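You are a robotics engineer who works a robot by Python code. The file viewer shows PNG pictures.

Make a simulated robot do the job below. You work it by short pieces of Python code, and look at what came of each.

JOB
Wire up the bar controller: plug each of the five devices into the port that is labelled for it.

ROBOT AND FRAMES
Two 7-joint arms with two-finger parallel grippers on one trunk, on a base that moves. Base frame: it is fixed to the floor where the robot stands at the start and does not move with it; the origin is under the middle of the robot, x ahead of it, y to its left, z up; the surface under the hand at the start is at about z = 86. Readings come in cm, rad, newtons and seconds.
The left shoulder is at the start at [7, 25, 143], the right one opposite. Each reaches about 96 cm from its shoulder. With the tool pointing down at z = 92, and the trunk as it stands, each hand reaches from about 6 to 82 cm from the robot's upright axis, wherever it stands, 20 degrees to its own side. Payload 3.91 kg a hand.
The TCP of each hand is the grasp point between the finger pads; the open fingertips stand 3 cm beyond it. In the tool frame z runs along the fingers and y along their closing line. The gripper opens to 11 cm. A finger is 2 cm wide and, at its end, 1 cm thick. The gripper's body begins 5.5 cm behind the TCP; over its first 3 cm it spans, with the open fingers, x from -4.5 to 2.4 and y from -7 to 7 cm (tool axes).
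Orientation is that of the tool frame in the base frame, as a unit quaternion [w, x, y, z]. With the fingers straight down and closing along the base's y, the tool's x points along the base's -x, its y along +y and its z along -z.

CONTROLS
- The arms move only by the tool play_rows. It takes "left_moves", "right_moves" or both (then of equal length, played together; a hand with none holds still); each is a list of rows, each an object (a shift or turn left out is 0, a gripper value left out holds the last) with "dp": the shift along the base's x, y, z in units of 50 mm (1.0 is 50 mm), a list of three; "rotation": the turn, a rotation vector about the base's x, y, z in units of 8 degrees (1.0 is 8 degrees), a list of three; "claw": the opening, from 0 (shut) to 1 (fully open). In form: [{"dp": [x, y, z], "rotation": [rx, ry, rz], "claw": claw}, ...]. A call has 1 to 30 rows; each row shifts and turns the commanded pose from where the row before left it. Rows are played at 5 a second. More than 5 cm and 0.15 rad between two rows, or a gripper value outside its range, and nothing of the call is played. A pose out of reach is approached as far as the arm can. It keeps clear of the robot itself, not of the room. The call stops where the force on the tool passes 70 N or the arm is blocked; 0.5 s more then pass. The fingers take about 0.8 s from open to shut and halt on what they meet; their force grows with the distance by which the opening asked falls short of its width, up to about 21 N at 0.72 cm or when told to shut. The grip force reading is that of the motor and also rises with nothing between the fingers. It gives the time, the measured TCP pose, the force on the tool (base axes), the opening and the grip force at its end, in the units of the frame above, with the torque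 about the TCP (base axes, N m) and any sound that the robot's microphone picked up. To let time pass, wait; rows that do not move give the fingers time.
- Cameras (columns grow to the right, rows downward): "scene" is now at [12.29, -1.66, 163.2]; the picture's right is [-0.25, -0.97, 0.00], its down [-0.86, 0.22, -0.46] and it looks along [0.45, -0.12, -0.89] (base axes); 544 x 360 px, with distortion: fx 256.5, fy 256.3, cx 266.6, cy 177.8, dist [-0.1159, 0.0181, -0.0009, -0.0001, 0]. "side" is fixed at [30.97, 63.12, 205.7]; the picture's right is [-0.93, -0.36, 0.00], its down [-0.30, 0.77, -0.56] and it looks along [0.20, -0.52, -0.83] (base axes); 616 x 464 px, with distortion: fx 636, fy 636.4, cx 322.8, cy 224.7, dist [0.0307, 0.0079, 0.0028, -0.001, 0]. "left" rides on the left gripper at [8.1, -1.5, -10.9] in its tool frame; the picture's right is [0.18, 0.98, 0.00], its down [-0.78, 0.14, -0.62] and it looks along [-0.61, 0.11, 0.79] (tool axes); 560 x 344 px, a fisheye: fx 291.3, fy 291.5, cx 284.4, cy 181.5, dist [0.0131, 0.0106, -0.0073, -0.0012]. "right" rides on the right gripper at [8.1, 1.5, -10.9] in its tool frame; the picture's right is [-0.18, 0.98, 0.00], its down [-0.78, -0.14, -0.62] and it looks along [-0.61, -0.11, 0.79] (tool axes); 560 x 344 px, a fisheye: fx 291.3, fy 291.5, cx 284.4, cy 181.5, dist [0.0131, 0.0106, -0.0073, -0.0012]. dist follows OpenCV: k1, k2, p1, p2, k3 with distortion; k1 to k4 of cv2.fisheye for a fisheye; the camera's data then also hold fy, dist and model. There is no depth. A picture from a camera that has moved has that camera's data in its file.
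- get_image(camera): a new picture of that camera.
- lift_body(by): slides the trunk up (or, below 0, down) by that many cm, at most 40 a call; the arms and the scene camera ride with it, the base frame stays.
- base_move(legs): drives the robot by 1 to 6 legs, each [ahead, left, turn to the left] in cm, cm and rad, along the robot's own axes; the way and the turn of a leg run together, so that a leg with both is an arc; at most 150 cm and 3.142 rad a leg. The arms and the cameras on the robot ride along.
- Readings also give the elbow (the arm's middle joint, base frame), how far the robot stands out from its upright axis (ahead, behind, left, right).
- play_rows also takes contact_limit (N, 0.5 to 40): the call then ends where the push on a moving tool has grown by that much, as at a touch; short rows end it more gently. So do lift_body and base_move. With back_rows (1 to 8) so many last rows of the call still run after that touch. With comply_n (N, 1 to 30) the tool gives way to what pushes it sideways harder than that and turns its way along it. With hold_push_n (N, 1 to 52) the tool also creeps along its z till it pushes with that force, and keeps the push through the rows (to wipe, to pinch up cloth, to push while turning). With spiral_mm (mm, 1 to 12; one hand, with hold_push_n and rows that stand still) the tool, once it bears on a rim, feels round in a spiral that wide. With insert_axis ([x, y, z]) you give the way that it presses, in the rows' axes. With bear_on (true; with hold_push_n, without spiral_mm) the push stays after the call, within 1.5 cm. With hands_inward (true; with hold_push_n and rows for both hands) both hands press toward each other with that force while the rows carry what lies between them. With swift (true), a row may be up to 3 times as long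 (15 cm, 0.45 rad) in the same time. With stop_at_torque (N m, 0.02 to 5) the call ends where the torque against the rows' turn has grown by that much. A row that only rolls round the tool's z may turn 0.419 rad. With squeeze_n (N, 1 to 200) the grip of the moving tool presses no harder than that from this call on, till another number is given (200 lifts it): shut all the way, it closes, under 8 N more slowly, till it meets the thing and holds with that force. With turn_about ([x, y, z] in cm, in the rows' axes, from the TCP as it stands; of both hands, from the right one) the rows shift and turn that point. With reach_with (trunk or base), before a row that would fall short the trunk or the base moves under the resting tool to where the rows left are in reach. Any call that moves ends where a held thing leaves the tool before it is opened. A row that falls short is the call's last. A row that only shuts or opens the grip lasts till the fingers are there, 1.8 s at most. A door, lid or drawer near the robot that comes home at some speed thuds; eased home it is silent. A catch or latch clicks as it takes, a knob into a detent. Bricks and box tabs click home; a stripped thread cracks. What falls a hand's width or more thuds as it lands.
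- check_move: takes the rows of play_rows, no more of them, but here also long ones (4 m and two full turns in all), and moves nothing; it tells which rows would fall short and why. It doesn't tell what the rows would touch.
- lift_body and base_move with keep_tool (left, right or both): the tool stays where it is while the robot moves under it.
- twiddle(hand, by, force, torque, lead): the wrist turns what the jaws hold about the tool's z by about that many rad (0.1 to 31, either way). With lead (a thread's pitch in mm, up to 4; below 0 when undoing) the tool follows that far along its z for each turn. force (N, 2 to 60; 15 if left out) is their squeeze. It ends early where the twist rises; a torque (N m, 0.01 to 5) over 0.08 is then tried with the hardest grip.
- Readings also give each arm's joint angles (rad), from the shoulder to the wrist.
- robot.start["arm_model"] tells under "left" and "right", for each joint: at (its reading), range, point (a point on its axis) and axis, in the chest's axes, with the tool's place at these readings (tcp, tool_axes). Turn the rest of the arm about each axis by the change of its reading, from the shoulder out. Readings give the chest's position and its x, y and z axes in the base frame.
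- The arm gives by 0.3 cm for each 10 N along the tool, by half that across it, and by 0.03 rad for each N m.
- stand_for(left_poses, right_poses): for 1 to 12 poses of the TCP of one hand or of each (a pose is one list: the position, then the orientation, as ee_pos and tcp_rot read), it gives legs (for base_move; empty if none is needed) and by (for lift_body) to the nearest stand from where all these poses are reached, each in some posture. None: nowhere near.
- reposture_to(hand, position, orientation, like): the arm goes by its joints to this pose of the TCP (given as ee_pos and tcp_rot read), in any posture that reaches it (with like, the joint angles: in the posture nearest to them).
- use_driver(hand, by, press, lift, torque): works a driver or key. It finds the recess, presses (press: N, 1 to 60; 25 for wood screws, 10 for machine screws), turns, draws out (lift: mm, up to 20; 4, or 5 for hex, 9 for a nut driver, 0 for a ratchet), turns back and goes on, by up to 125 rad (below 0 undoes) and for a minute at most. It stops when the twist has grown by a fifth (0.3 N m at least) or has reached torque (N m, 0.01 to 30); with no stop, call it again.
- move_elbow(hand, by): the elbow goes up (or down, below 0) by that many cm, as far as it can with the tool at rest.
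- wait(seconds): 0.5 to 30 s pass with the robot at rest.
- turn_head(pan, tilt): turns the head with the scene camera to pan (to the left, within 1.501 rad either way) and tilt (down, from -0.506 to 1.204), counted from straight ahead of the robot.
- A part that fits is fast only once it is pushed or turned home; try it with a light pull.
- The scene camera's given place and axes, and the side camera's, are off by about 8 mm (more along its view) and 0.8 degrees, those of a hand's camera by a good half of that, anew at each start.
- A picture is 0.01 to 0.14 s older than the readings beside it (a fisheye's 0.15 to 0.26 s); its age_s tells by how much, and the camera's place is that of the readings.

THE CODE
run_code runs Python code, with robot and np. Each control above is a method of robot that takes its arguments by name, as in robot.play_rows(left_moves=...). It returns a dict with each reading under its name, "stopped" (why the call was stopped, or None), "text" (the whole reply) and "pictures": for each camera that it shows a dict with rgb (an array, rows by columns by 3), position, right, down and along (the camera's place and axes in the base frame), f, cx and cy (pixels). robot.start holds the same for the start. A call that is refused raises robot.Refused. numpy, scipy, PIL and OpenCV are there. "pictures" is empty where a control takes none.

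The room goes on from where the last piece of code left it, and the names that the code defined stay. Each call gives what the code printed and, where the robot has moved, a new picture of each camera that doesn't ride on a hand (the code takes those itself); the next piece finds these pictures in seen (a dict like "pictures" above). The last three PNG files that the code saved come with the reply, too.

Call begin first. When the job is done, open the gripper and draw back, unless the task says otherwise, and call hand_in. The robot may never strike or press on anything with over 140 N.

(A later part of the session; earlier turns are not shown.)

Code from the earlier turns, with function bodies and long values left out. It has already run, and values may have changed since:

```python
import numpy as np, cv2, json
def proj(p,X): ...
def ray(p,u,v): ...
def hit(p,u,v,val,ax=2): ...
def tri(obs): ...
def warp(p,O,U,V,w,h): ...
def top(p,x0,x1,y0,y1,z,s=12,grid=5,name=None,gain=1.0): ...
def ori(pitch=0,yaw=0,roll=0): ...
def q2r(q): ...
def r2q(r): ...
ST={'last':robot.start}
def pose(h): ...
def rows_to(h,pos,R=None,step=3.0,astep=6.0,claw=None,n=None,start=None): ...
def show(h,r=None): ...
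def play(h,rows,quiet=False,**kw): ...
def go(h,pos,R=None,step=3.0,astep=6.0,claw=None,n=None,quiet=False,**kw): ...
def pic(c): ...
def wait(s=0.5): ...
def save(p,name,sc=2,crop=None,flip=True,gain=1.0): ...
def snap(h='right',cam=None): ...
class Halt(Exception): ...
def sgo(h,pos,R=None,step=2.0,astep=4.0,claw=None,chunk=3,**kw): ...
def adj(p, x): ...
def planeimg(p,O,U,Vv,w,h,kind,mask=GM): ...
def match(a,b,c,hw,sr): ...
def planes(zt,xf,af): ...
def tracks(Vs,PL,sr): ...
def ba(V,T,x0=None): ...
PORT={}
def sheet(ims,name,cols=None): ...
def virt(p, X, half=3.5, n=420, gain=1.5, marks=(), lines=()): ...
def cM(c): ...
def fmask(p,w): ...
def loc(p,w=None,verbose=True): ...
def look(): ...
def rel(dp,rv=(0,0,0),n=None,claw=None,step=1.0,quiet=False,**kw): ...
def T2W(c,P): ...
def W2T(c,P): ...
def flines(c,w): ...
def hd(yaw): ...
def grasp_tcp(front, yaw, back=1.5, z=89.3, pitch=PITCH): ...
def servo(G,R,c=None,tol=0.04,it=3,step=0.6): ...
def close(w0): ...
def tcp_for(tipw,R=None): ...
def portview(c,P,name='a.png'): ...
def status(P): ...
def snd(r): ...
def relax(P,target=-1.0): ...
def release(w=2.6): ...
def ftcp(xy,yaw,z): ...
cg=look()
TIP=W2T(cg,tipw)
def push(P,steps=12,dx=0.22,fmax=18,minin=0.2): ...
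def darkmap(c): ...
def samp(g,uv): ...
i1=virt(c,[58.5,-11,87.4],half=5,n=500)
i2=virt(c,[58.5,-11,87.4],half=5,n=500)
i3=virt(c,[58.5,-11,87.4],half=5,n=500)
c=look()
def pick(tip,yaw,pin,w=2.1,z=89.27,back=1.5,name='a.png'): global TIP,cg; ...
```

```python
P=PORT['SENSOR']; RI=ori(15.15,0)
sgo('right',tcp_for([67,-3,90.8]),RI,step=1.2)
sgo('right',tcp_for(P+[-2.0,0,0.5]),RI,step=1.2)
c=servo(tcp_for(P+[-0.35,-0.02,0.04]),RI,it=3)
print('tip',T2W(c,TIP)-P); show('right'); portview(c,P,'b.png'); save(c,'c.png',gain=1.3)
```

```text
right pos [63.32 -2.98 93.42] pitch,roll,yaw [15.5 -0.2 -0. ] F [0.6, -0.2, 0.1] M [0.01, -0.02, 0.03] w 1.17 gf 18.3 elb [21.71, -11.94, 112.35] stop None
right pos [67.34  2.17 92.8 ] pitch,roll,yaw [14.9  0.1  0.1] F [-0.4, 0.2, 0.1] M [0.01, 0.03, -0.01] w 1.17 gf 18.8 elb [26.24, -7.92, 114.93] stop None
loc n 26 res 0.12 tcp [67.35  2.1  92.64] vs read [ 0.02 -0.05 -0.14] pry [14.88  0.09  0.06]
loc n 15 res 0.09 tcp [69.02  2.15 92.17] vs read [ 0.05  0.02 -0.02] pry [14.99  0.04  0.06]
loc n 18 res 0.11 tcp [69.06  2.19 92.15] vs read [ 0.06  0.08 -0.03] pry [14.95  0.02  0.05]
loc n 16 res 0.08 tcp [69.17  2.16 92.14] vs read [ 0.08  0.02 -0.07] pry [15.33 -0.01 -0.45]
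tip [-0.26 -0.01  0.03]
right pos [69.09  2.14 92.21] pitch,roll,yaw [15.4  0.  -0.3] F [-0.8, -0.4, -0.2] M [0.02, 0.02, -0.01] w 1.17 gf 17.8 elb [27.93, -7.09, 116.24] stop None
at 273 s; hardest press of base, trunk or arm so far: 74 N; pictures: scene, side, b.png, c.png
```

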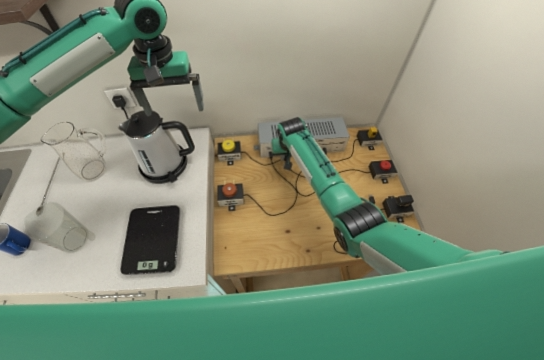

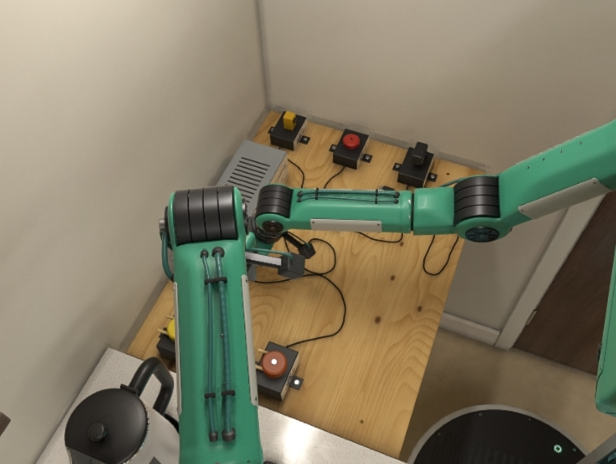

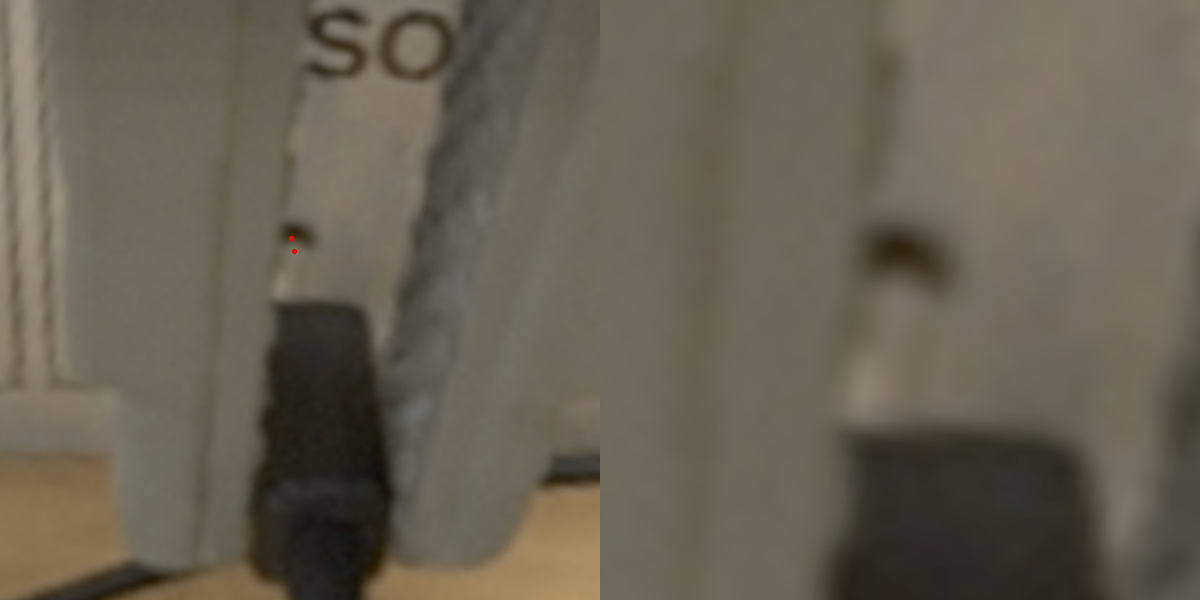

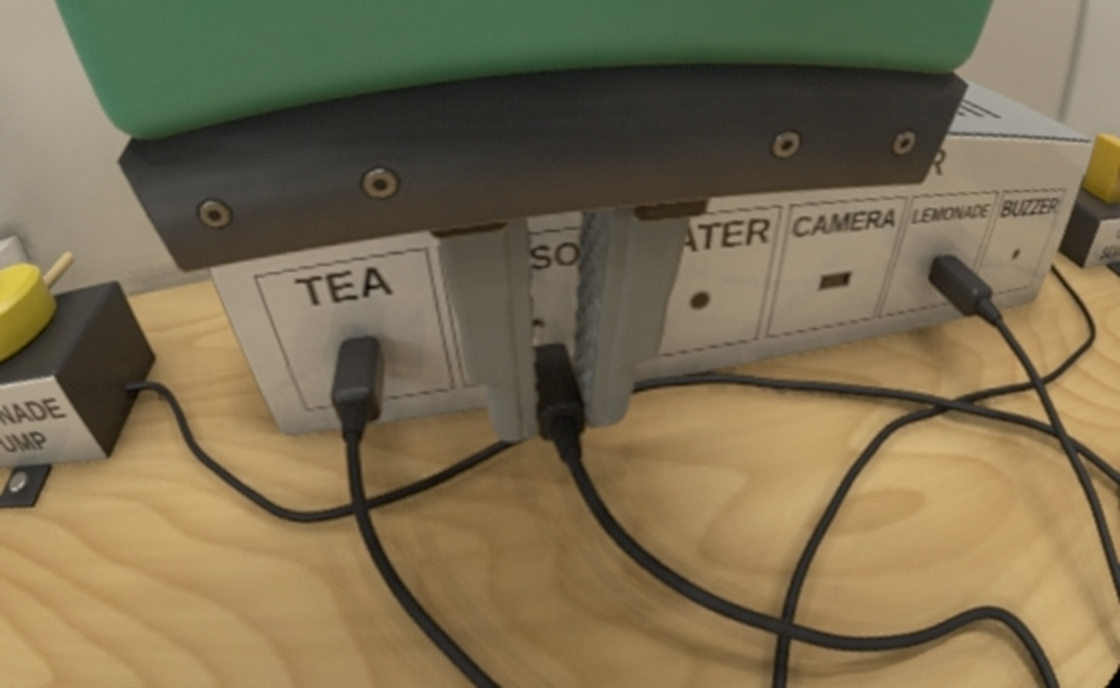

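```python
c=push(P,steps=14,fmax=17); portview(c,P)
```

```text
tip-port [-0.13 -0.19  0.05] F [-0.7, -0.6, 0.4] M [0.01, -0.01, 0.04] w 1.17 {}
tip-port [ 0.2  -0.01  0.01] F [-0.1, 1.5, -0.8] M [0.01, 0.04, 0.04] w 1.17 {}
tip-port [ 0.26 -0.02  0.02] F [-2.1, 2.9, -1.2] M [0.07, 0.11, 0.15] w 1.17 {}
tip-port [ 0.39 -0.02  0.01] F [-2.9, 1.0, -0.2] M [0.04, 0.13, 0.07] w 1.17 {}
tip-port [ 0.63 -0.03  0.01] F [-2.2, 0.7, -0.7] M [0.01, 0.09, 0.06] w 1.17 {}
tip-port [ 0.79 -0.02  0.01] F [-5.9, 0.7, 1.6] M [0.04, 0.09, 0.03] w 1.17 {}
tip-port [ 0.86 -0.02  0.01] F [-8.9, 0.3, 2.2] M [0.03, 0.14, 0.03] w 1.17 {}
tip-port [ 0.94 -0.03  0.01] F [-10.5, 1.2, 0.0] M [0.01, 0.29, 0.04] w 1.17 {}
  >> heard: snap
tip-port [ 1.27 -0.03  0.01] F [-8.6, 0.9, -0.9] M [0.05, 0.26, 0.03] w 1.17 {}
tip-port [ 1.38 -0.03  0.  ] F [-12.9, 3.4, 0.5] M [0.08, 0.25, 0.09] w 1.17 {}
tip-port [ 1.39 -0.03 -0.01] F [-16.6, 0.6, 3.6] M [0.07, 0.26, 0.05] w 1.17 {}
tip-port [ 1.51 -0.03 -0.09] F [-20.3, 1.7, 2.9] M [0.03, 0.5, 0.08] w 1.17 {}
at 291 s; hardest press of base, trunk or arm so far: 74 N; pictures: scene, side, a.png
```

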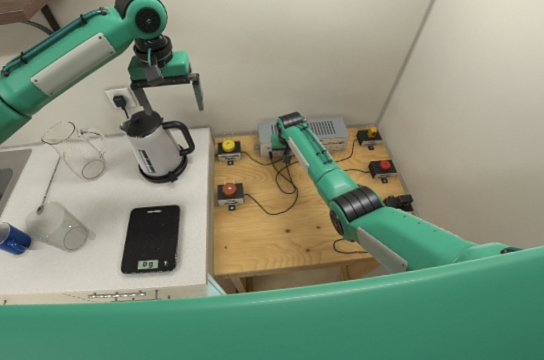

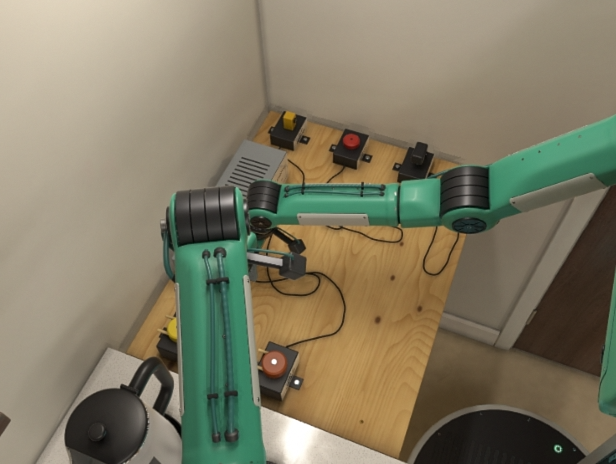

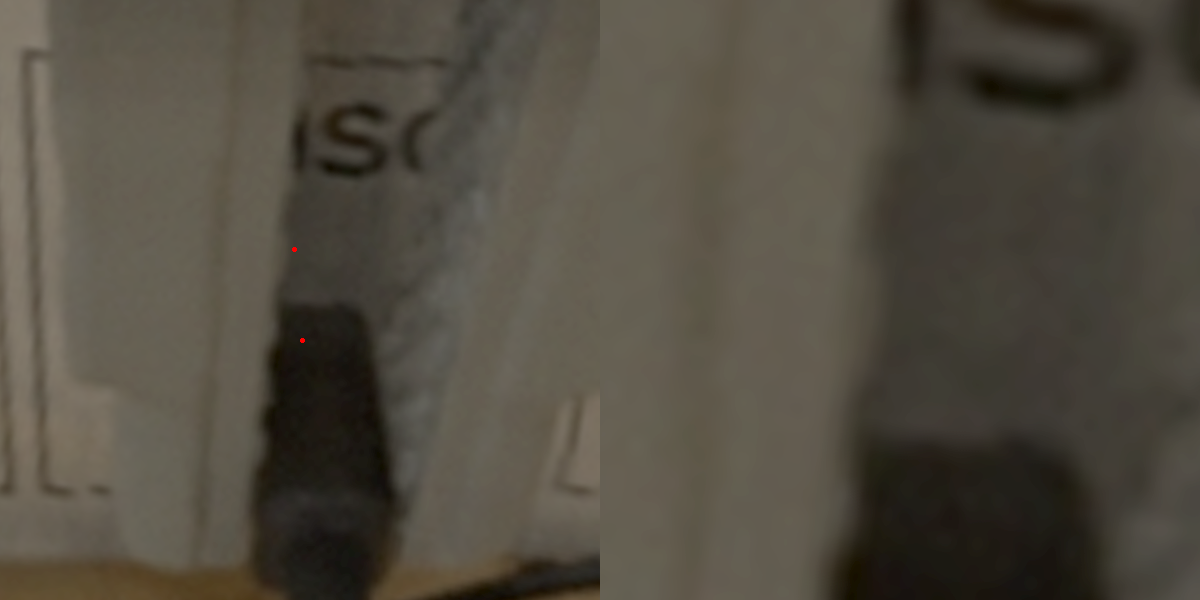

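```python
relax(P); release()
rel([-0.8,0,4.2],step=0.7)
sgo('right',[62,-4,98],ori(15,0),claw=1)
c=look(); save(c,'a.png',gain=1.3)
sgo('right',[55.5,-17.5,94],ori(13,0),claw=0.6)
c=look(); save(c,'b.png',gain=1.3)
top(c,52,61,-21,-12,86.79,s=100,grid=1,name='c.png',gain=1.5)
```

```text
tip-port [ 1.52 -0.03 -0.08] F [-11.3, 0.9, 0.6] M [0.0, 0.38, 0.04] w 1.17 {}
tip-port [ 1.5  -0.03 -0.07] F [-1.9, 2.5, -3.9] M [0.05, 0.26, 0.06] w 1.17 {}
right pos [71.03  2.11 92.08] pitch,roll,yaw [14.6  0.  -0.1] F [0.1, 0.9, -0.2] M [-0.03, 0.0, 0.0] w 2.58 gf 0.0 elb [30.18, -6.44, 117.83] stop None
right pos [70.3   1.89 96.21] pitch,roll,yaw [15.4 -0.2 -0.1] F [0.2, -1.1, 0.1] M [-0.01, -0.03, -0.01] w 2.58 gf 0.0 elb [28.55, -7.64, 116.72] stop None
right pos [61.93 -3.69 98.01] pitch,roll,yaw [15.1  0.  -0.2] F [0.4, -0.5, -0.4] M [0.0, 0.01, 0.03] w 10.99 gf 0.0 elb [20.87, -12.29, 111.5] stop None
loc n 62 res 0.05 tcp [61.91 -3.72 98.1 ] vs read [-0.02 -0.04  0.09] pry [15.09  0.11 -0.11]
right pos [ 55.66 -17.59  93.98] pitch,roll,yaw [12.9  0.5  0.1] F [-0.7, -0.2, 0.6] M [0.04, 0.02, -0.02] w 6.6 gf 0.0 elb [13.94, -20.43, 111.07] stop None
loc n 17 res 0.07 tcp [ 55.71 -17.65  94.  ] vs read [ 0.04 -0.07 -0.02] pry [12.92  0.36  0.09]
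at 303 s; hardest press of base, trunk or arm so far: 74 N; pictures: scene, side, a.png, b.png, c.png
```

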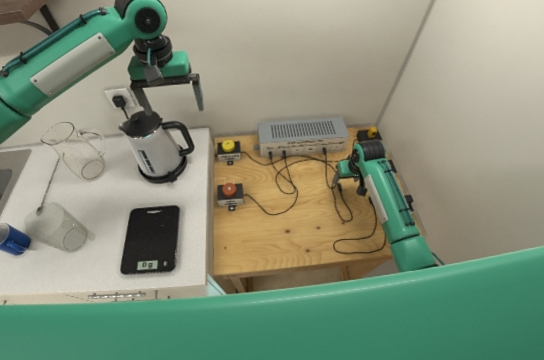

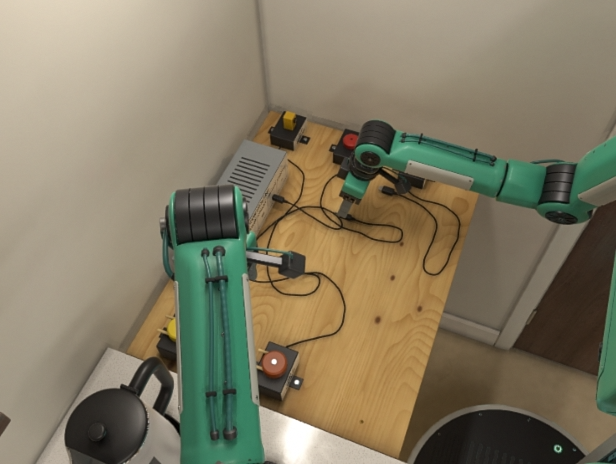

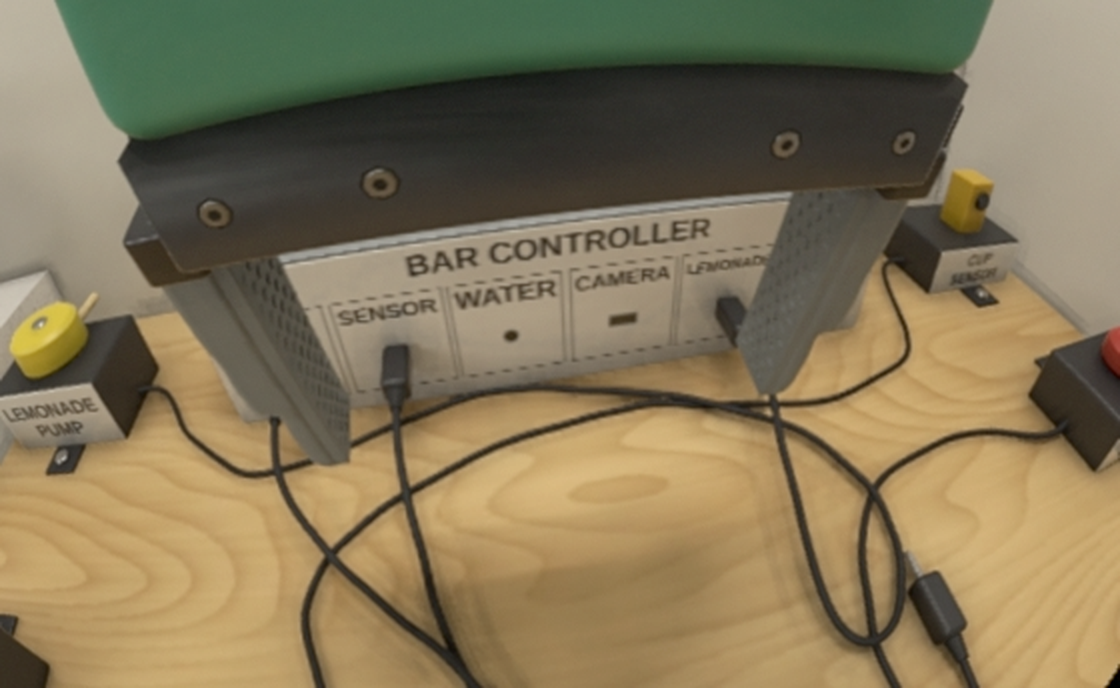

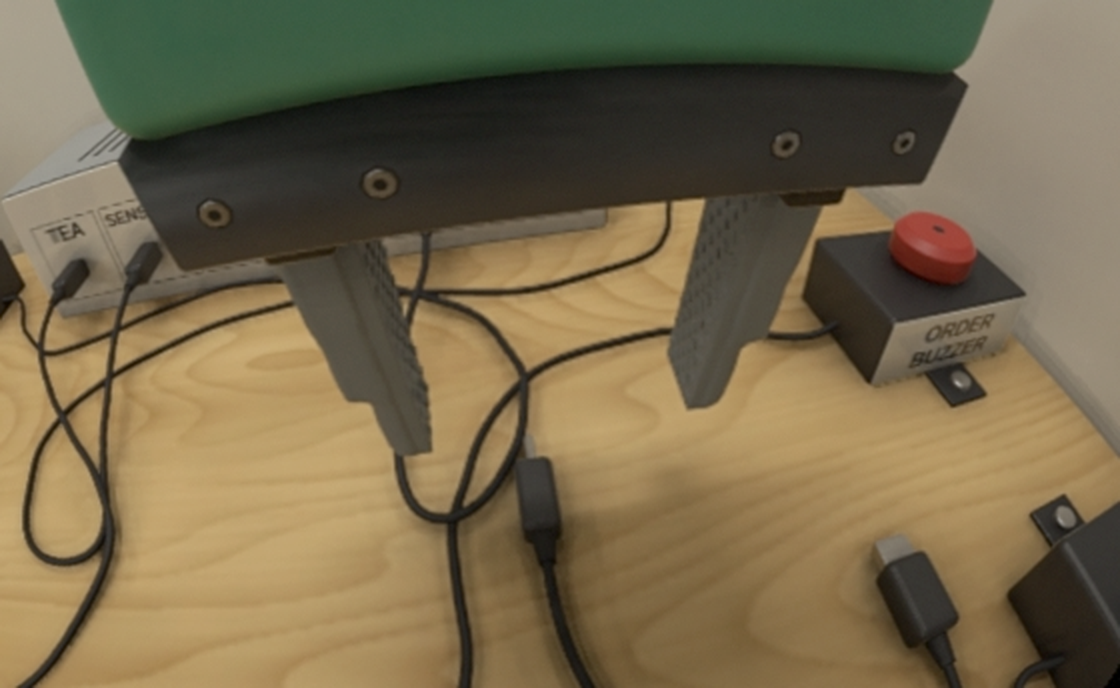

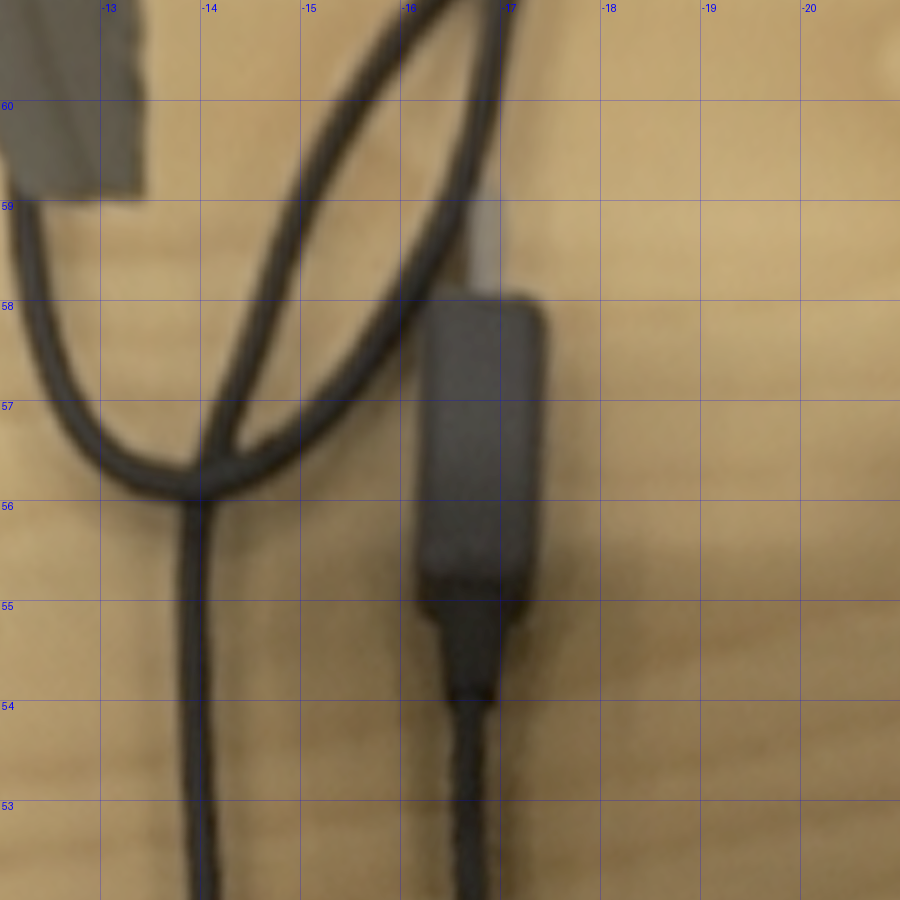

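```python
tip=np.array([59.13,-16.87,86.79]); yaw=-2.1
G=grasp_tcp(tip-hd(yaw)*1.55,yaw,z=89.27); R=ori(15,yaw)
sgo('right',G+[-1.6,0,3],R,claw=1.9/11); rel([0,0,0],n=3,quiet=True)
c=servo(G+[-1.6,0.03,1.7],R,it=2,tol=0.08)
r=rel(G+[-1.6,0.03,0]-c['tcp'],step=0.3,contact_limit=4,quiet=True); c=look()
mid=tip-hd(yaw)*2.55+[0,0,.3]
i1=virt(c,mid,half=3.5,n=600,marks=[tip])
r=rel(G-c['tcp'],step=0.3,contact_limit=4,quiet=True); c=look()
i2=virt(c,mid,half=3.5,n=600,marks=[tip]); sheet([i1,i2],'a.png'); print(G); show('right')
```

```text
right pos [ 53.78 -16.73  92.22] pitch,roll,yaw [15.1  0.2 -2.2] F [-0.5, -0.2, 0.4] M [0.0, 0.01, -0.03] w 1.91 gf 0.1 elb [11.24, -19.81, 110.03] stop None
loc n 21 res 0.06 tcp [ 53.71 -16.74  92.19] vs read [-0.08  0.01 -0.04] pry [14.99  0.02 -2.19]
loc n 26 res 0.09 tcp [ 53.73 -16.72  91.04] vs read [ 0.07 -0.08 -0.05] pry [15.   0.  -2.2]
loc n 21 res 0.08 tcp [ 53.68 -16.78  89.32] vs read [ 0.08  0.01 -0.09] pry [14.96  0.05 -2.18]
loc n 21 res 0.08 tcp [ 55.2  -16.73  89.14] vs read [ 0.12 -0.05  0.07] pry [14.96  0.07 -2.18]
[ 55.31 -16.73  89.27]
right pos [ 55.08 -16.68  89.07] pitch,roll,yaw [15.1  0.2 -2.2] F [-0.4, 0.0, 0.7] M [-0.02, 0.01, -0.01] w 1.91 gf 0.0 elb [13.06, -19.09, 110.13] stop None
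at 311 s; hardest press of base, trunk or arm so far: 74 N; pictures: scene, side, a.png
```

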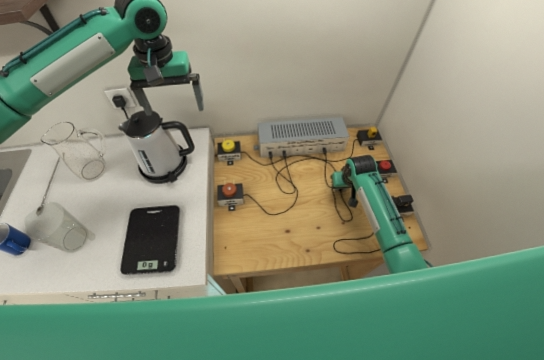

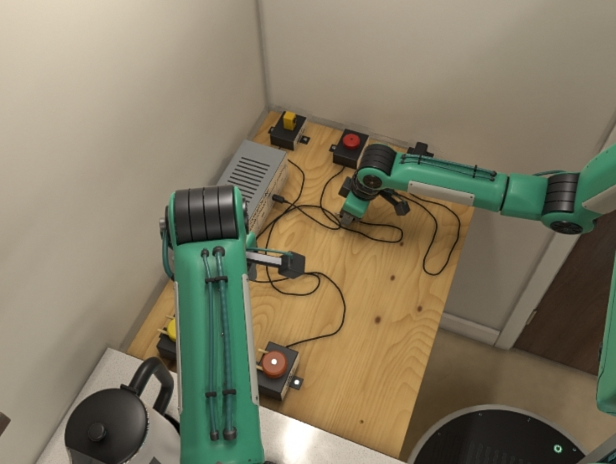

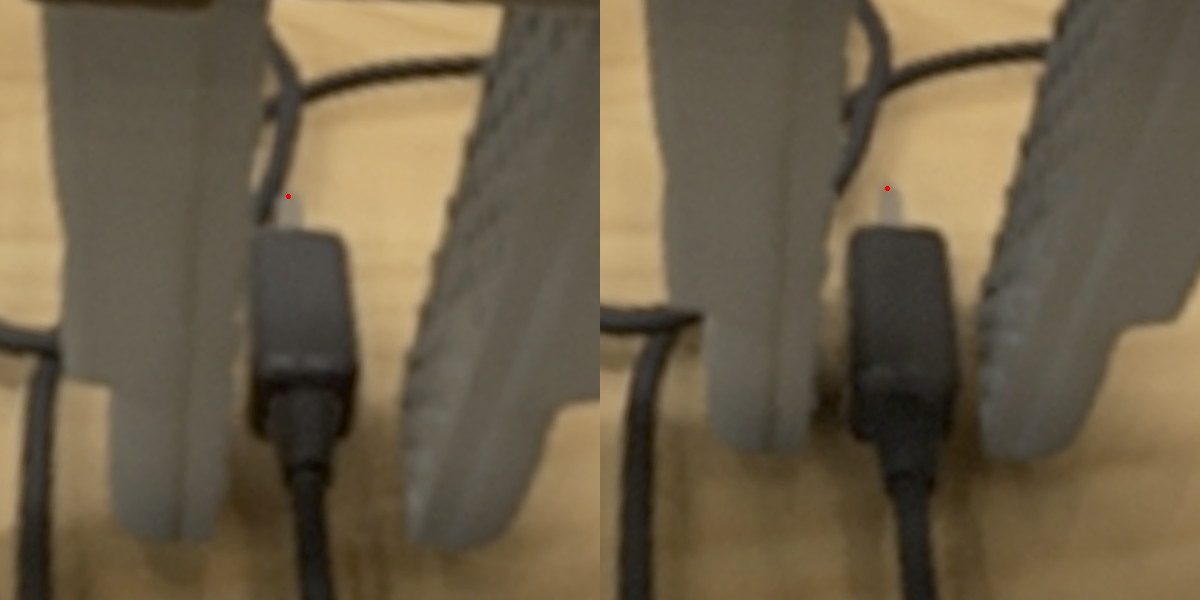

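```python
rel([0.05,0,0.1],n=2,quiet=True)
close(1.9); cg=look(); TIP=W2T(cg,tip); print(TIP); TIP[1]=0.05
i1=virt(cg,mid,half=3,n=500,marks=[T2W(cg,TIP)])
rel([-0.5,-1,3.2],contact_limit=6); c=look()
i2=virt(c,T2W(c,W2T(cg,mid)),half=3,n=500,marks=[T2W(c,TIP)]); sheet([i1,i2],'a.png')
P=PORT['BUZZER']; RI=ori(15,0)
sgo('right',tcp_for(P+[-2.0,0,0.5]),RI,step=1.2)
c=servo(tcp_for(P+[-0.35,-0.02,0.03]),RI,it=3)
print('tip',T2W(c,TIP)-P); show('right'); portview(c,P,'b.png'); save(c,'c.png',gain=1.3)
```

```text
right pos [ 55.36 -16.7   89.4 ] pitch,roll,yaw [15.1  0.1 -2.2] F [-0.4, 0.1, 0.3] M [0.03, -0.01, -0.01] w 1.2 gf 21.9 elb [12.79, -18.89, 110.34] stop None
loc n 25 res 0.1 tcp [ 55.31 -16.69  89.29] vs read [-0.05  0.01 -0.11] pry [14.99  0.02 -2.18]
[-3.05 -0.04  3.41]
right pos [ 54.84 -17.82  92.56] pitch,roll,yaw [15.1  0.2 -2.2] F [0.9, 0.2, 0.2] M [-0.02, 0.03, 0.0] w 1.2 gf 22.1 elb [12.34, -20.12, 110.4] stop None
loc n 20 res 0.05 tcp [ 54.89 -17.74  92.57] vs read [0.04 0.08 0.02] pry [15.13 -0.1  -2.25]
right pos [ 67.37 -19.39  92.62] pitch,roll,yaw [15.4  0.1  0.2] F [0.0, 0.1, 0.3] M [-0.04, 0.01, 0.01] w 1.2 gf 21.0 elb [25.27, -18.61, 115.29] stop None
loc n 23 res 0.07 tcp [ 67.38 -19.54  92.54] vs read [ 0.01 -0.13 -0.11] pry [15.36  0.14  0.3 ]
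loc n 21 res 0.07 tcp [ 69.07 -19.49  92.12] vs read [ 0.06 -0.07 -0.03] pry [14.7  -0.27 -0.23]
loc n 23 res 0.07 tcp [ 69.07 -19.63  91.98] vs read [ 0.11 -0.04 -0.05] pry [15.24  0.19  0.28]
loc n 22 res 0.07 tcp [ 69.01 -19.49  92.05] vs read [ 0.09  0.04 -0.12] pry [15.1  -0.32 -0.22]
tip [-0.41  0.01  0.02]
right pos [ 68.92 -19.53  92.17] pitch,roll,yaw [14.9 -0.3 -0.2] F [0.2, -0.1, 0.2] M [0.02, -0.05, 0.0] w 1.2 gf 20.6 elb [27.07, -17.91, 116.35] stop None
at 325 s; hardest press of base, trunk or arm so far: 74 N; pictures: scene, side, a.png, b.png, c.png
```

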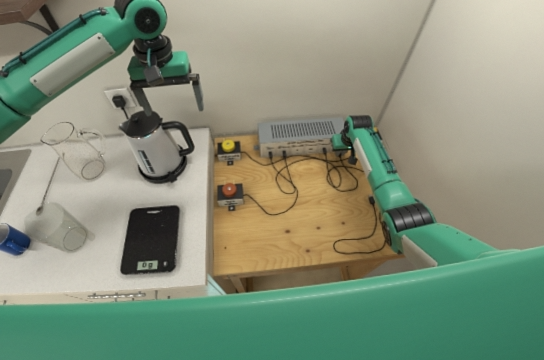

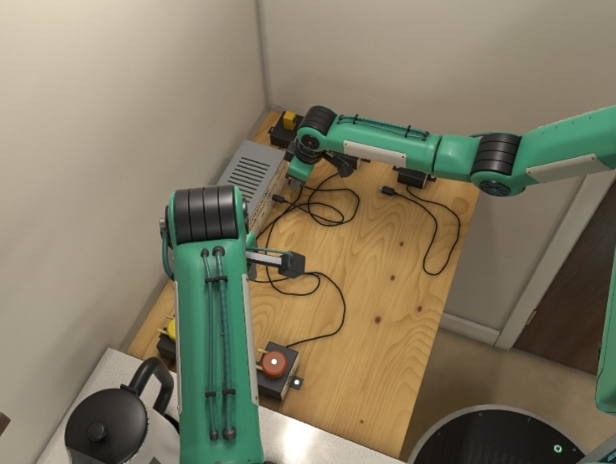

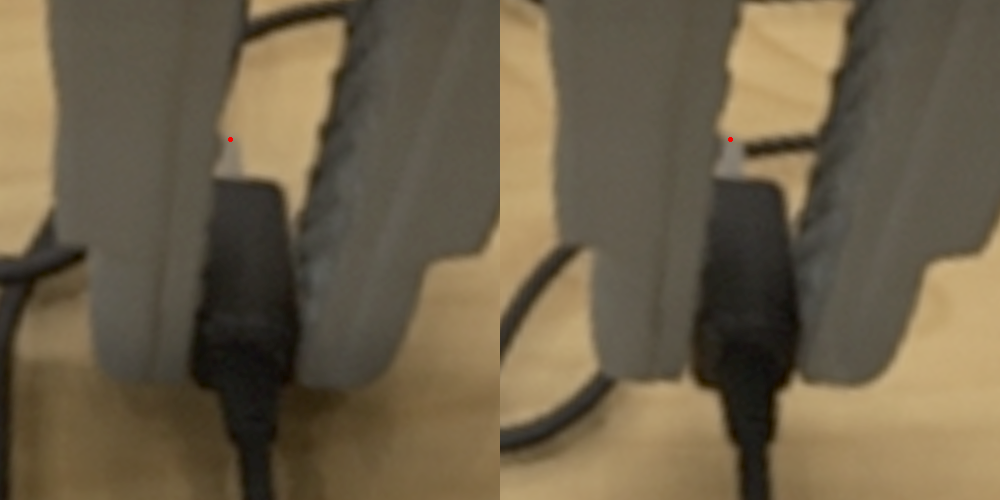

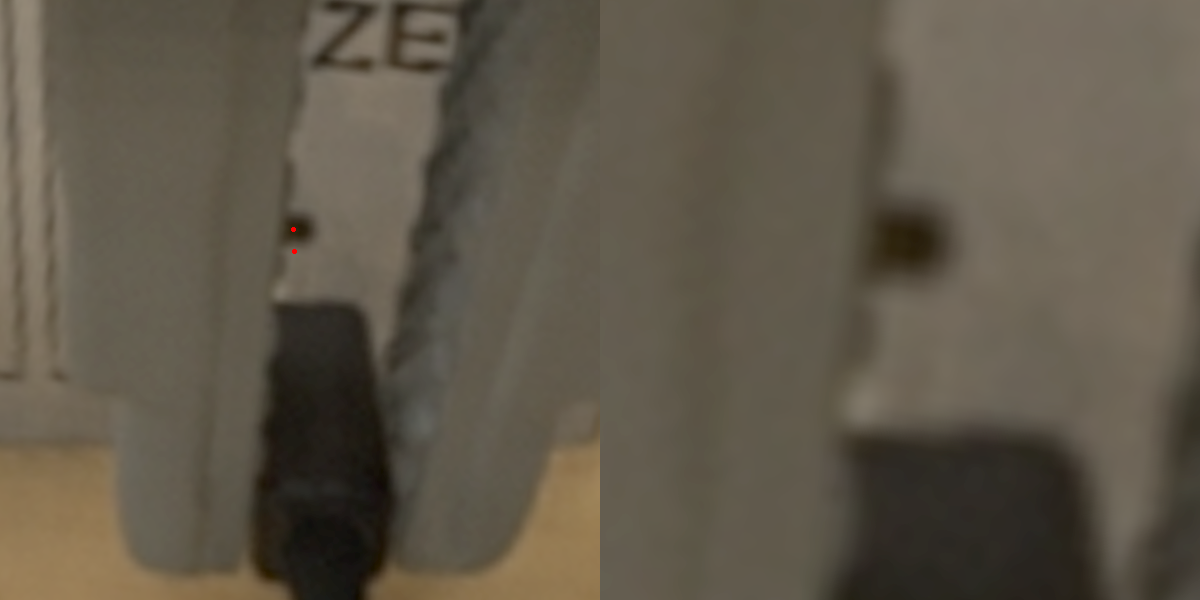

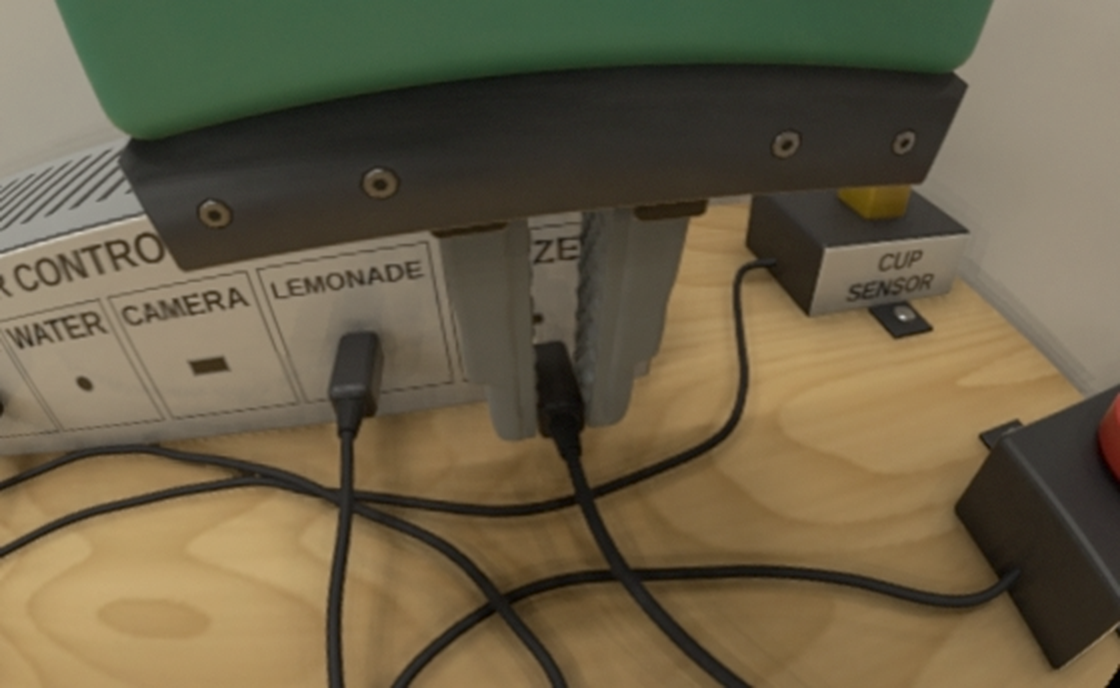

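```python
c=push(P,steps=14,fmax=15.5); portview(c,P)
```

```text
tip-port [-0.13 -0.03  0.05] F [-0.1, -0.1, -0.5] M [0.01, 0.01, 0.01] w 1.2 {}
tip-port [0.1  0.03 0.09] F [-0.7, -0.9, -0.6] M [-0.01, -0.01, -0.02] w 1.2 {}
tip-port [ 0.22 -0.01  0.01] F [-1.0, -1.5, -0.6] M [-0.03, 0.05, -0.05] w 1.2 {}
tip-port [ 0.34 -0.01  0.02] F [-3.0, -0.1, -3.1] M [-0.03, 0.2, -0.01] w 1.2 {}
tip-port [ 0.41 -0.02  0.02] F [-3.7, 0.3, -2.4] M [0.02, 0.21, 0.0] w 1.2 {}
tip-port [ 0.71 -0.01  0.02] F [-3.4, 0.3, -1.2] M [0.0, 0.14, -0.02] w 1.2 {}
tip-port [ 0.83 -0.01  0.02] F [-7.8, 0.3, -0.8] M [0.0, 0.21, 0.04] w 1.2 {}
tip-port [ 0.9  -0.01  0.01] F [-10.9, -0.4, 0.0] M [-0.01, 0.21, -0.02] w 1.2 {}
tip-port [ 0.95 -0.01  0.01] F [-10.5, -0.3, 1.1] M [-0.02, 0.21, -0.01] w 1.2 {}
  >> heard: snap
tip-port [ 1.33 -0.01  0.01] F [-8.2, -0.1, -1.0] M [0.0, 0.21, -0.04] w 1.2 {}
tip-port [ 1.37 -0.01  0.01] F [-14.7, -1.0, 1.3] M [0.0, 0.28, 0.0] w 1.2 {}
tip-port [ 1.39  0.   -0.03] F [-19.2, 0.4, 4.3] M [0.0, 0.37, 0.02] w 1.2 {}
at 342 s; hardest press of base, trunk or arm so far: 74 N; pictures: scene, side, a.png
```

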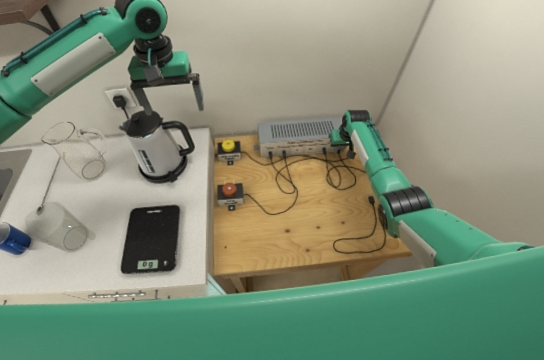

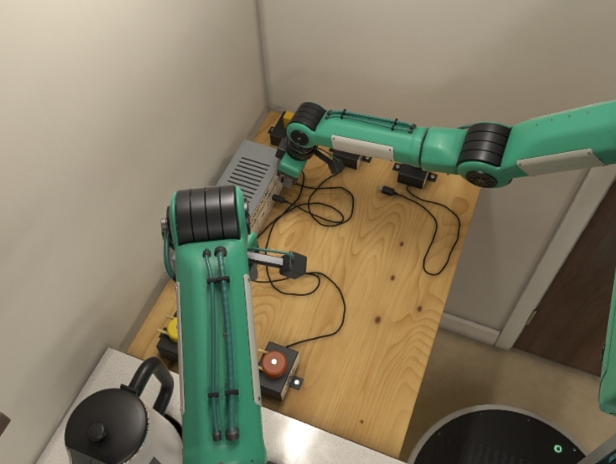

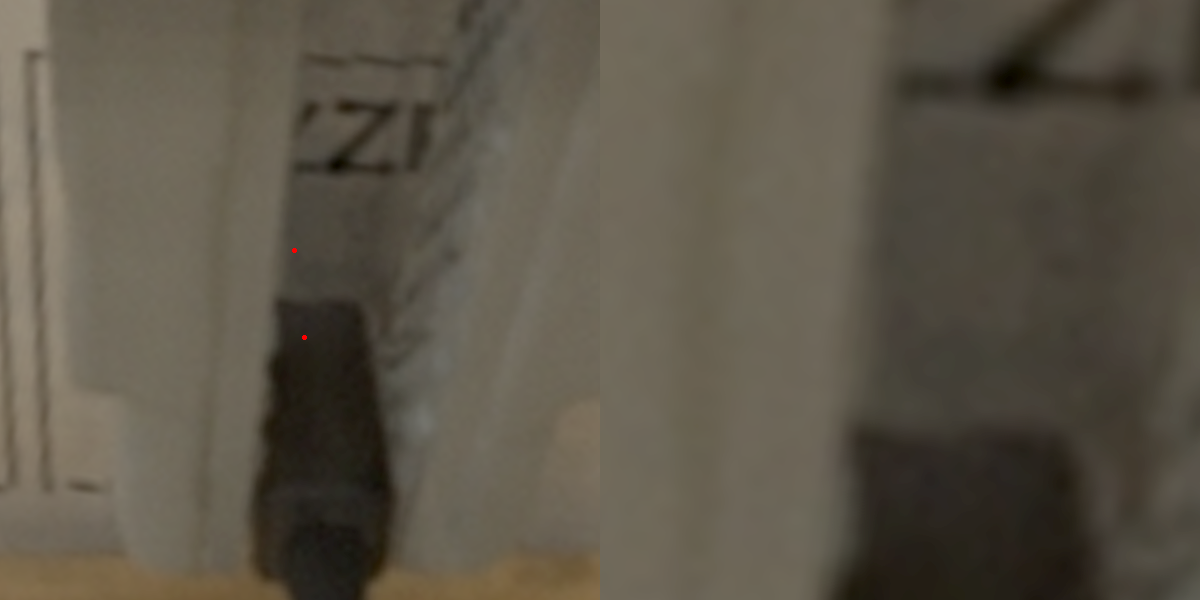

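```python
relax(P); release()
rel([-0.8,0,4.2],step=0.7)
sgo('right',[58,-18,99],ori(15,0),claw=0.6)
sgo('right',[49,-20,96],ori(15,-35),claw=0.3)
cu1=look()
sgo('right',[40,-21,102],ori(22,-25),claw=0.3)
cu2=look()
iu=[virt(cu1,[45,-35,92],half=7,n=600),virt(cu2,[45,-35,92],half=7,n=600)]
sheet(iu,'a.png'); save(cu2,'b.png',gain=1.3)
```

```text
tip-port [ 1.4   0.   -0.03] F [-11.0, -1.1, 2.0] M [-0.01, 0.24, -0.03] w 1.2 {}
tip-port [ 1.4   0.01 -0.03] F [-4.1, 0.6, -1.9] M [0.0, 0.17, 0.04] w 1.2 {}
tip-port [ 1.4   0.01 -0.03] F [-3.7, -0.2, -2.8] M [0.05, 0.19, 0.05] w 1.2 {}
tip-port [ 1.4   0.01 -0.03] F [1.5, 0.5, -1.9] M [-0.01, 0.08, 0.03] w 1.2 {}
right pos [ 70.72 -19.41  92.26] pitch,roll,yaw [14.7 -0.1 -0.1] F [-0.5, -0.3, -0.4] M [0.01, 0.03, 0.03] w 2.6 gf 0.1 elb [28.98, -17.57, 117.92] stop None
right pos [ 69.79 -19.45  96.29] pitch,roll,yaw [14.7 -0.1 -0.1] F [-0.1, -0.3, 0.4] M [-0.01, -0.02, -0.03] w 2.6 gf 0.0 elb [27.5, -18.49, 117.06] stop None
right pos [ 58.17 -17.79  99.3 ] pitch,roll,yaw [15.3 -0.2 -0.3] F [-0.4, -0.9, 0.0] M [0.0, 0.01, 0.02] w 6.62 gf 0.0 elb [16.49, -20.75, 111.91] stop None
right pos [ 49.01 -20.03  95.65] pitch,roll,yaw [ 14.8   0.1 -34.6] F [-0.3, 0.6, 0.4] M [0.0, 0.02, 0.0] w 3.3 gf 0.0 elb [7.79, -16.6, 108.89] stop None
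loc n 31 res 0.09 tcp [ 48.96 -20.11  95.69] vs read [-0.06 -0.1   0.04] pry [ 14.85   0.1  -34.61]
right pos [ 39.84 -21.18 102.2 ] pitch,roll,yaw [ 22.2  -0.1 -25.2] F [-0.8, -0.1, 0.0] M [0.05, 0.03, 0.02] w 3.3 gf 0.0 elb [-2.55, -19.96, 109.88] stop None
loc n 27 res 0.06 tcp [ 39.95 -21.2  102.21] vs read [ 0.06 -0.01  0.01] pry [ 22.31  -0.16 -25.18]
at 359 s; hardest press of base, trunk or arm so far: 74 N; pictures: scene, side, a.png, b.png
```

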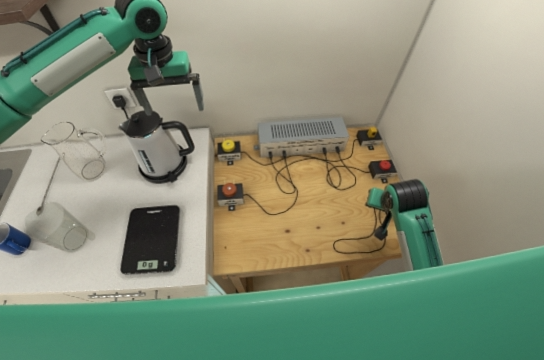

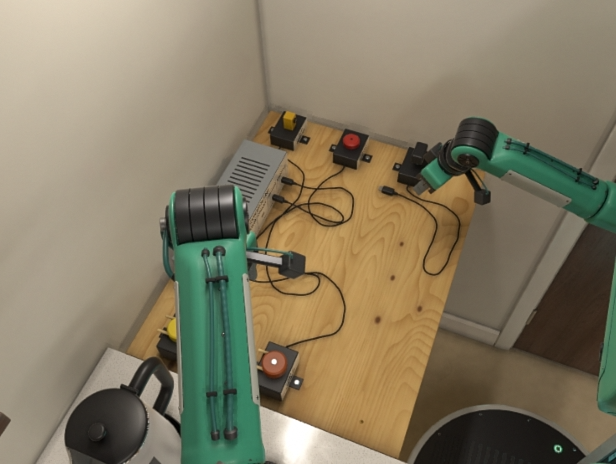

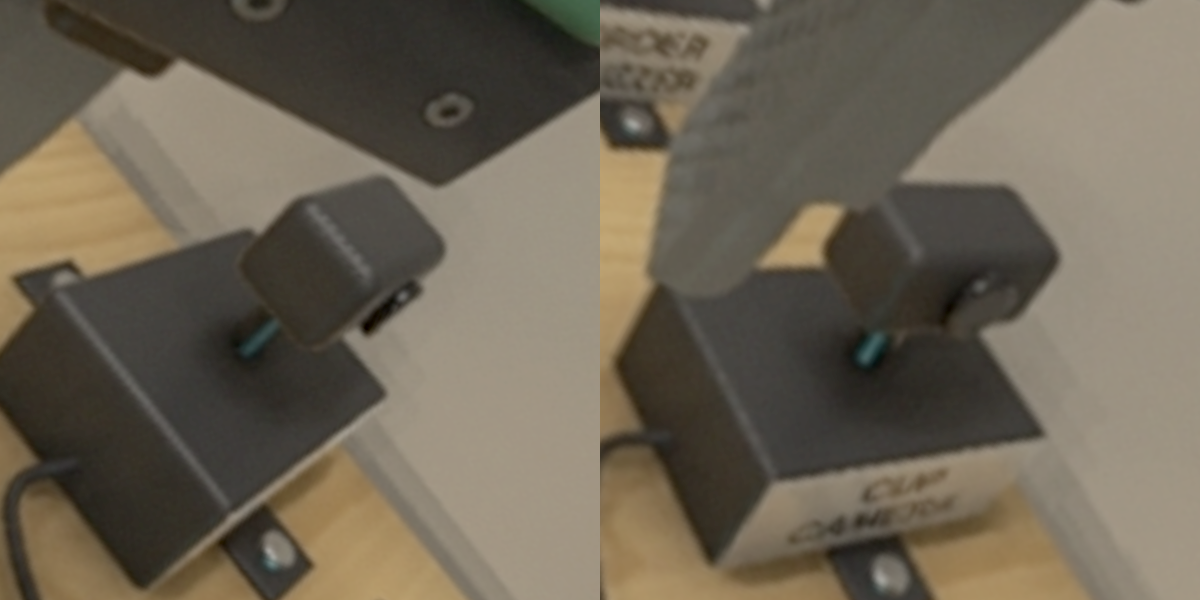

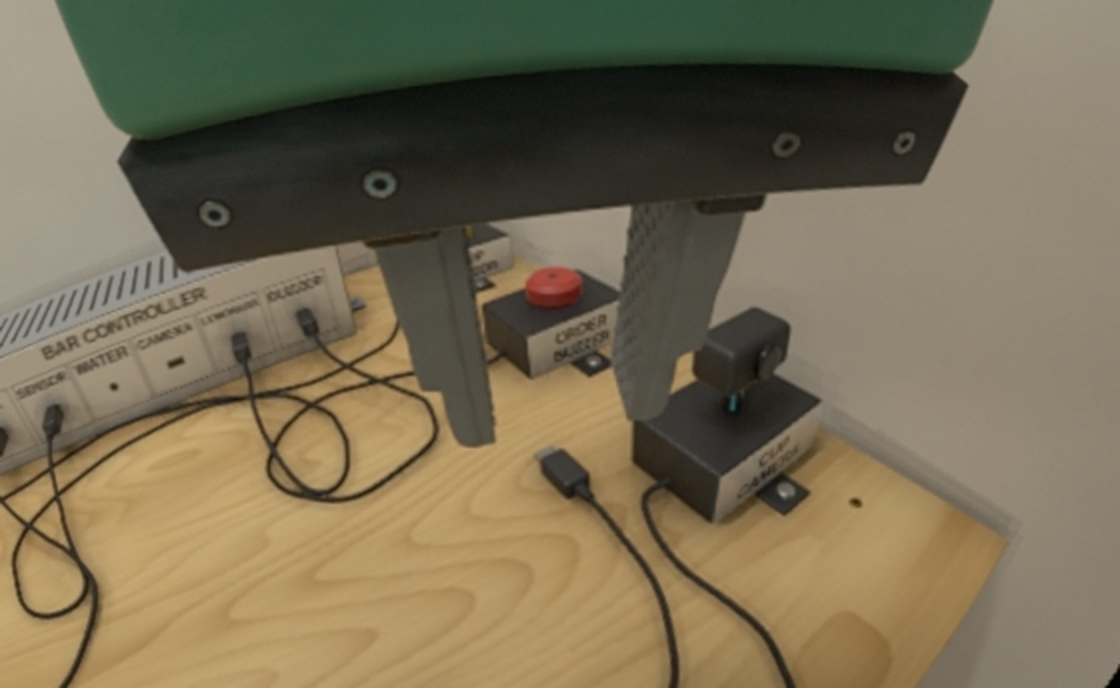

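```python
for nm,a,b in [('top near-left',(372,280),(318,258)),('top near-right',(444,243),(456,255)),('top far-right',(385,178),(410,188)),('box top near-left',(228,510),(174,478))]:
    print(nm,tri([iu[0].back(*a),iu[1].back(*b)]))
uu=[virt(cu1,[50,-27.3,86.8],half=3.5,n=600),virt(cu2,[50,-27.3,86.8],half=3.5,n=600)]
sheet(uu,'a.png')
```

```text
top near-left (array([ 43.97, -33.23,  94.56]), [array([-0. , -0.1]), array([0. , 0.1])])
top near-right (array([ 43.94, -37.54,  94.61]), [array([-0.1, -0.5]), array([0. , 0.5])])
top far-right (array([ 46.13, -37.62,  94.58]), [array([0. , 0.1]), array([-0. , -0.1])])
box top near-left (array([ 42.25, -31.16,  89.58]), [array([-0. ,  0.2]), array([ 0. , -0.1])])
at 359 s; hardest press of base, trunk or arm so far: 74 N; pictures: a.png
```

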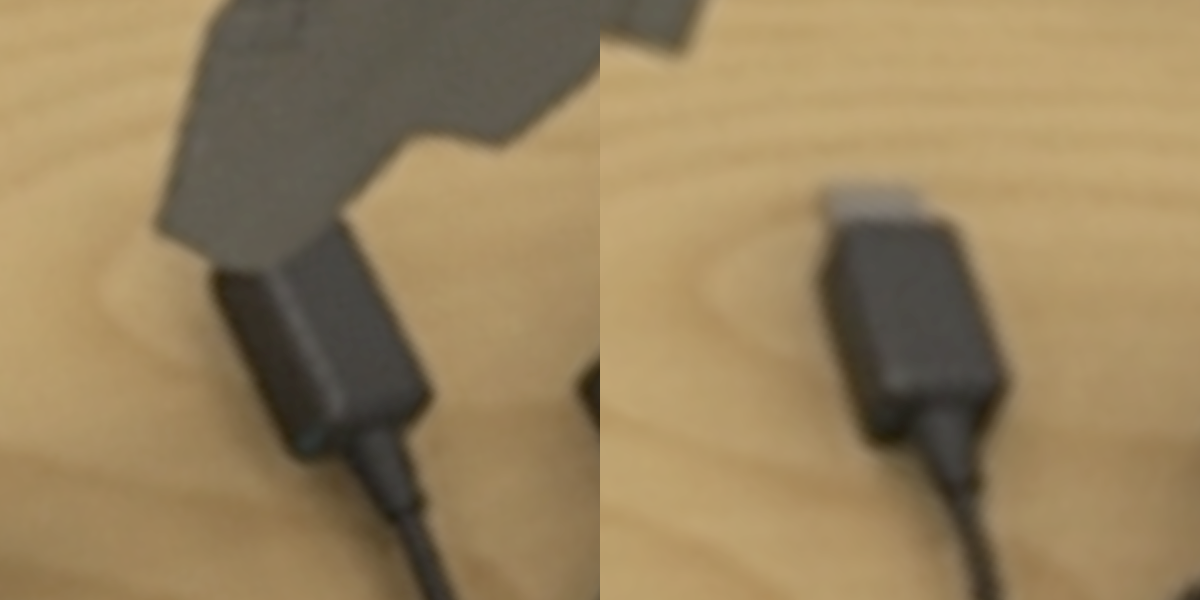

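```python
for uv in [(98.5,252.5),(559.5-92,343.5-135)]:
    d=cu2['R'].inv().apply(ray(cu2,*uv)); o=W2T(cu2,cu2['position']); print('bar corner',o+d*(-5.5-o[2])/d[2])
sgo('right',[48,-22,100],ori(5,0),claw=0.45)
sgo('right',[49.5,-27.3,94],ori(0,0),claw=0.45)
c=look(); print(ST['last']['right_joint angles'],ST['last']['stands out'],ST['last']['robot x, y, heading'])
cu3=c
u3=virt(c,[50,-27.3,86.8],half=3.5,n=600); sheet([uu[1],u3],'a.png')
top(c,45,54,-32,-23,86.79,s=100,grid=1,name='b.png',gain=1.5); save(c,'c.png',gain=1.3)
```

```text
bar corner [ 1.93 -5.83 -5.5 ]
bar corner [ 1.93  5.77 -5.5 ]
right pos [ 48.12 -22.07  99.77] pitch,roll,yaw [ 4.9  0.2 -0.4] F [-0.8, -0.1, 0.0] M [0.01, -0.01, -0.03] w 5.0 gf 0.0 elb [9.55, -24.95, 111.57] stop None
right pos [ 49.47 -27.09  94.32] pitch,roll,yaw [0.  0.2 0.1] F [0.3, 0.2, -0.9] M [0.01, -0.01, 0.02] w 5.0 gf 0.1 elb [11.75, -26.24, 112.73] stop None
loc n 15 res 0.07 tcp [ 49.48 -27.1   94.16] vs read [-0.01 -0.01 -0.16] pry [-0.05  0.14  0.07]
[0.168, 0.443, -0.04, 1.48, 0.447, -1.635, -0.002] [65.1, 29.0, 54.5, 49.1] [-3.05, 15.49, 0.002]
at 364 s; hardest press of base, trunk or arm so far: 74 N; pictures: scene, side, a.png, b.png, c.png
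```

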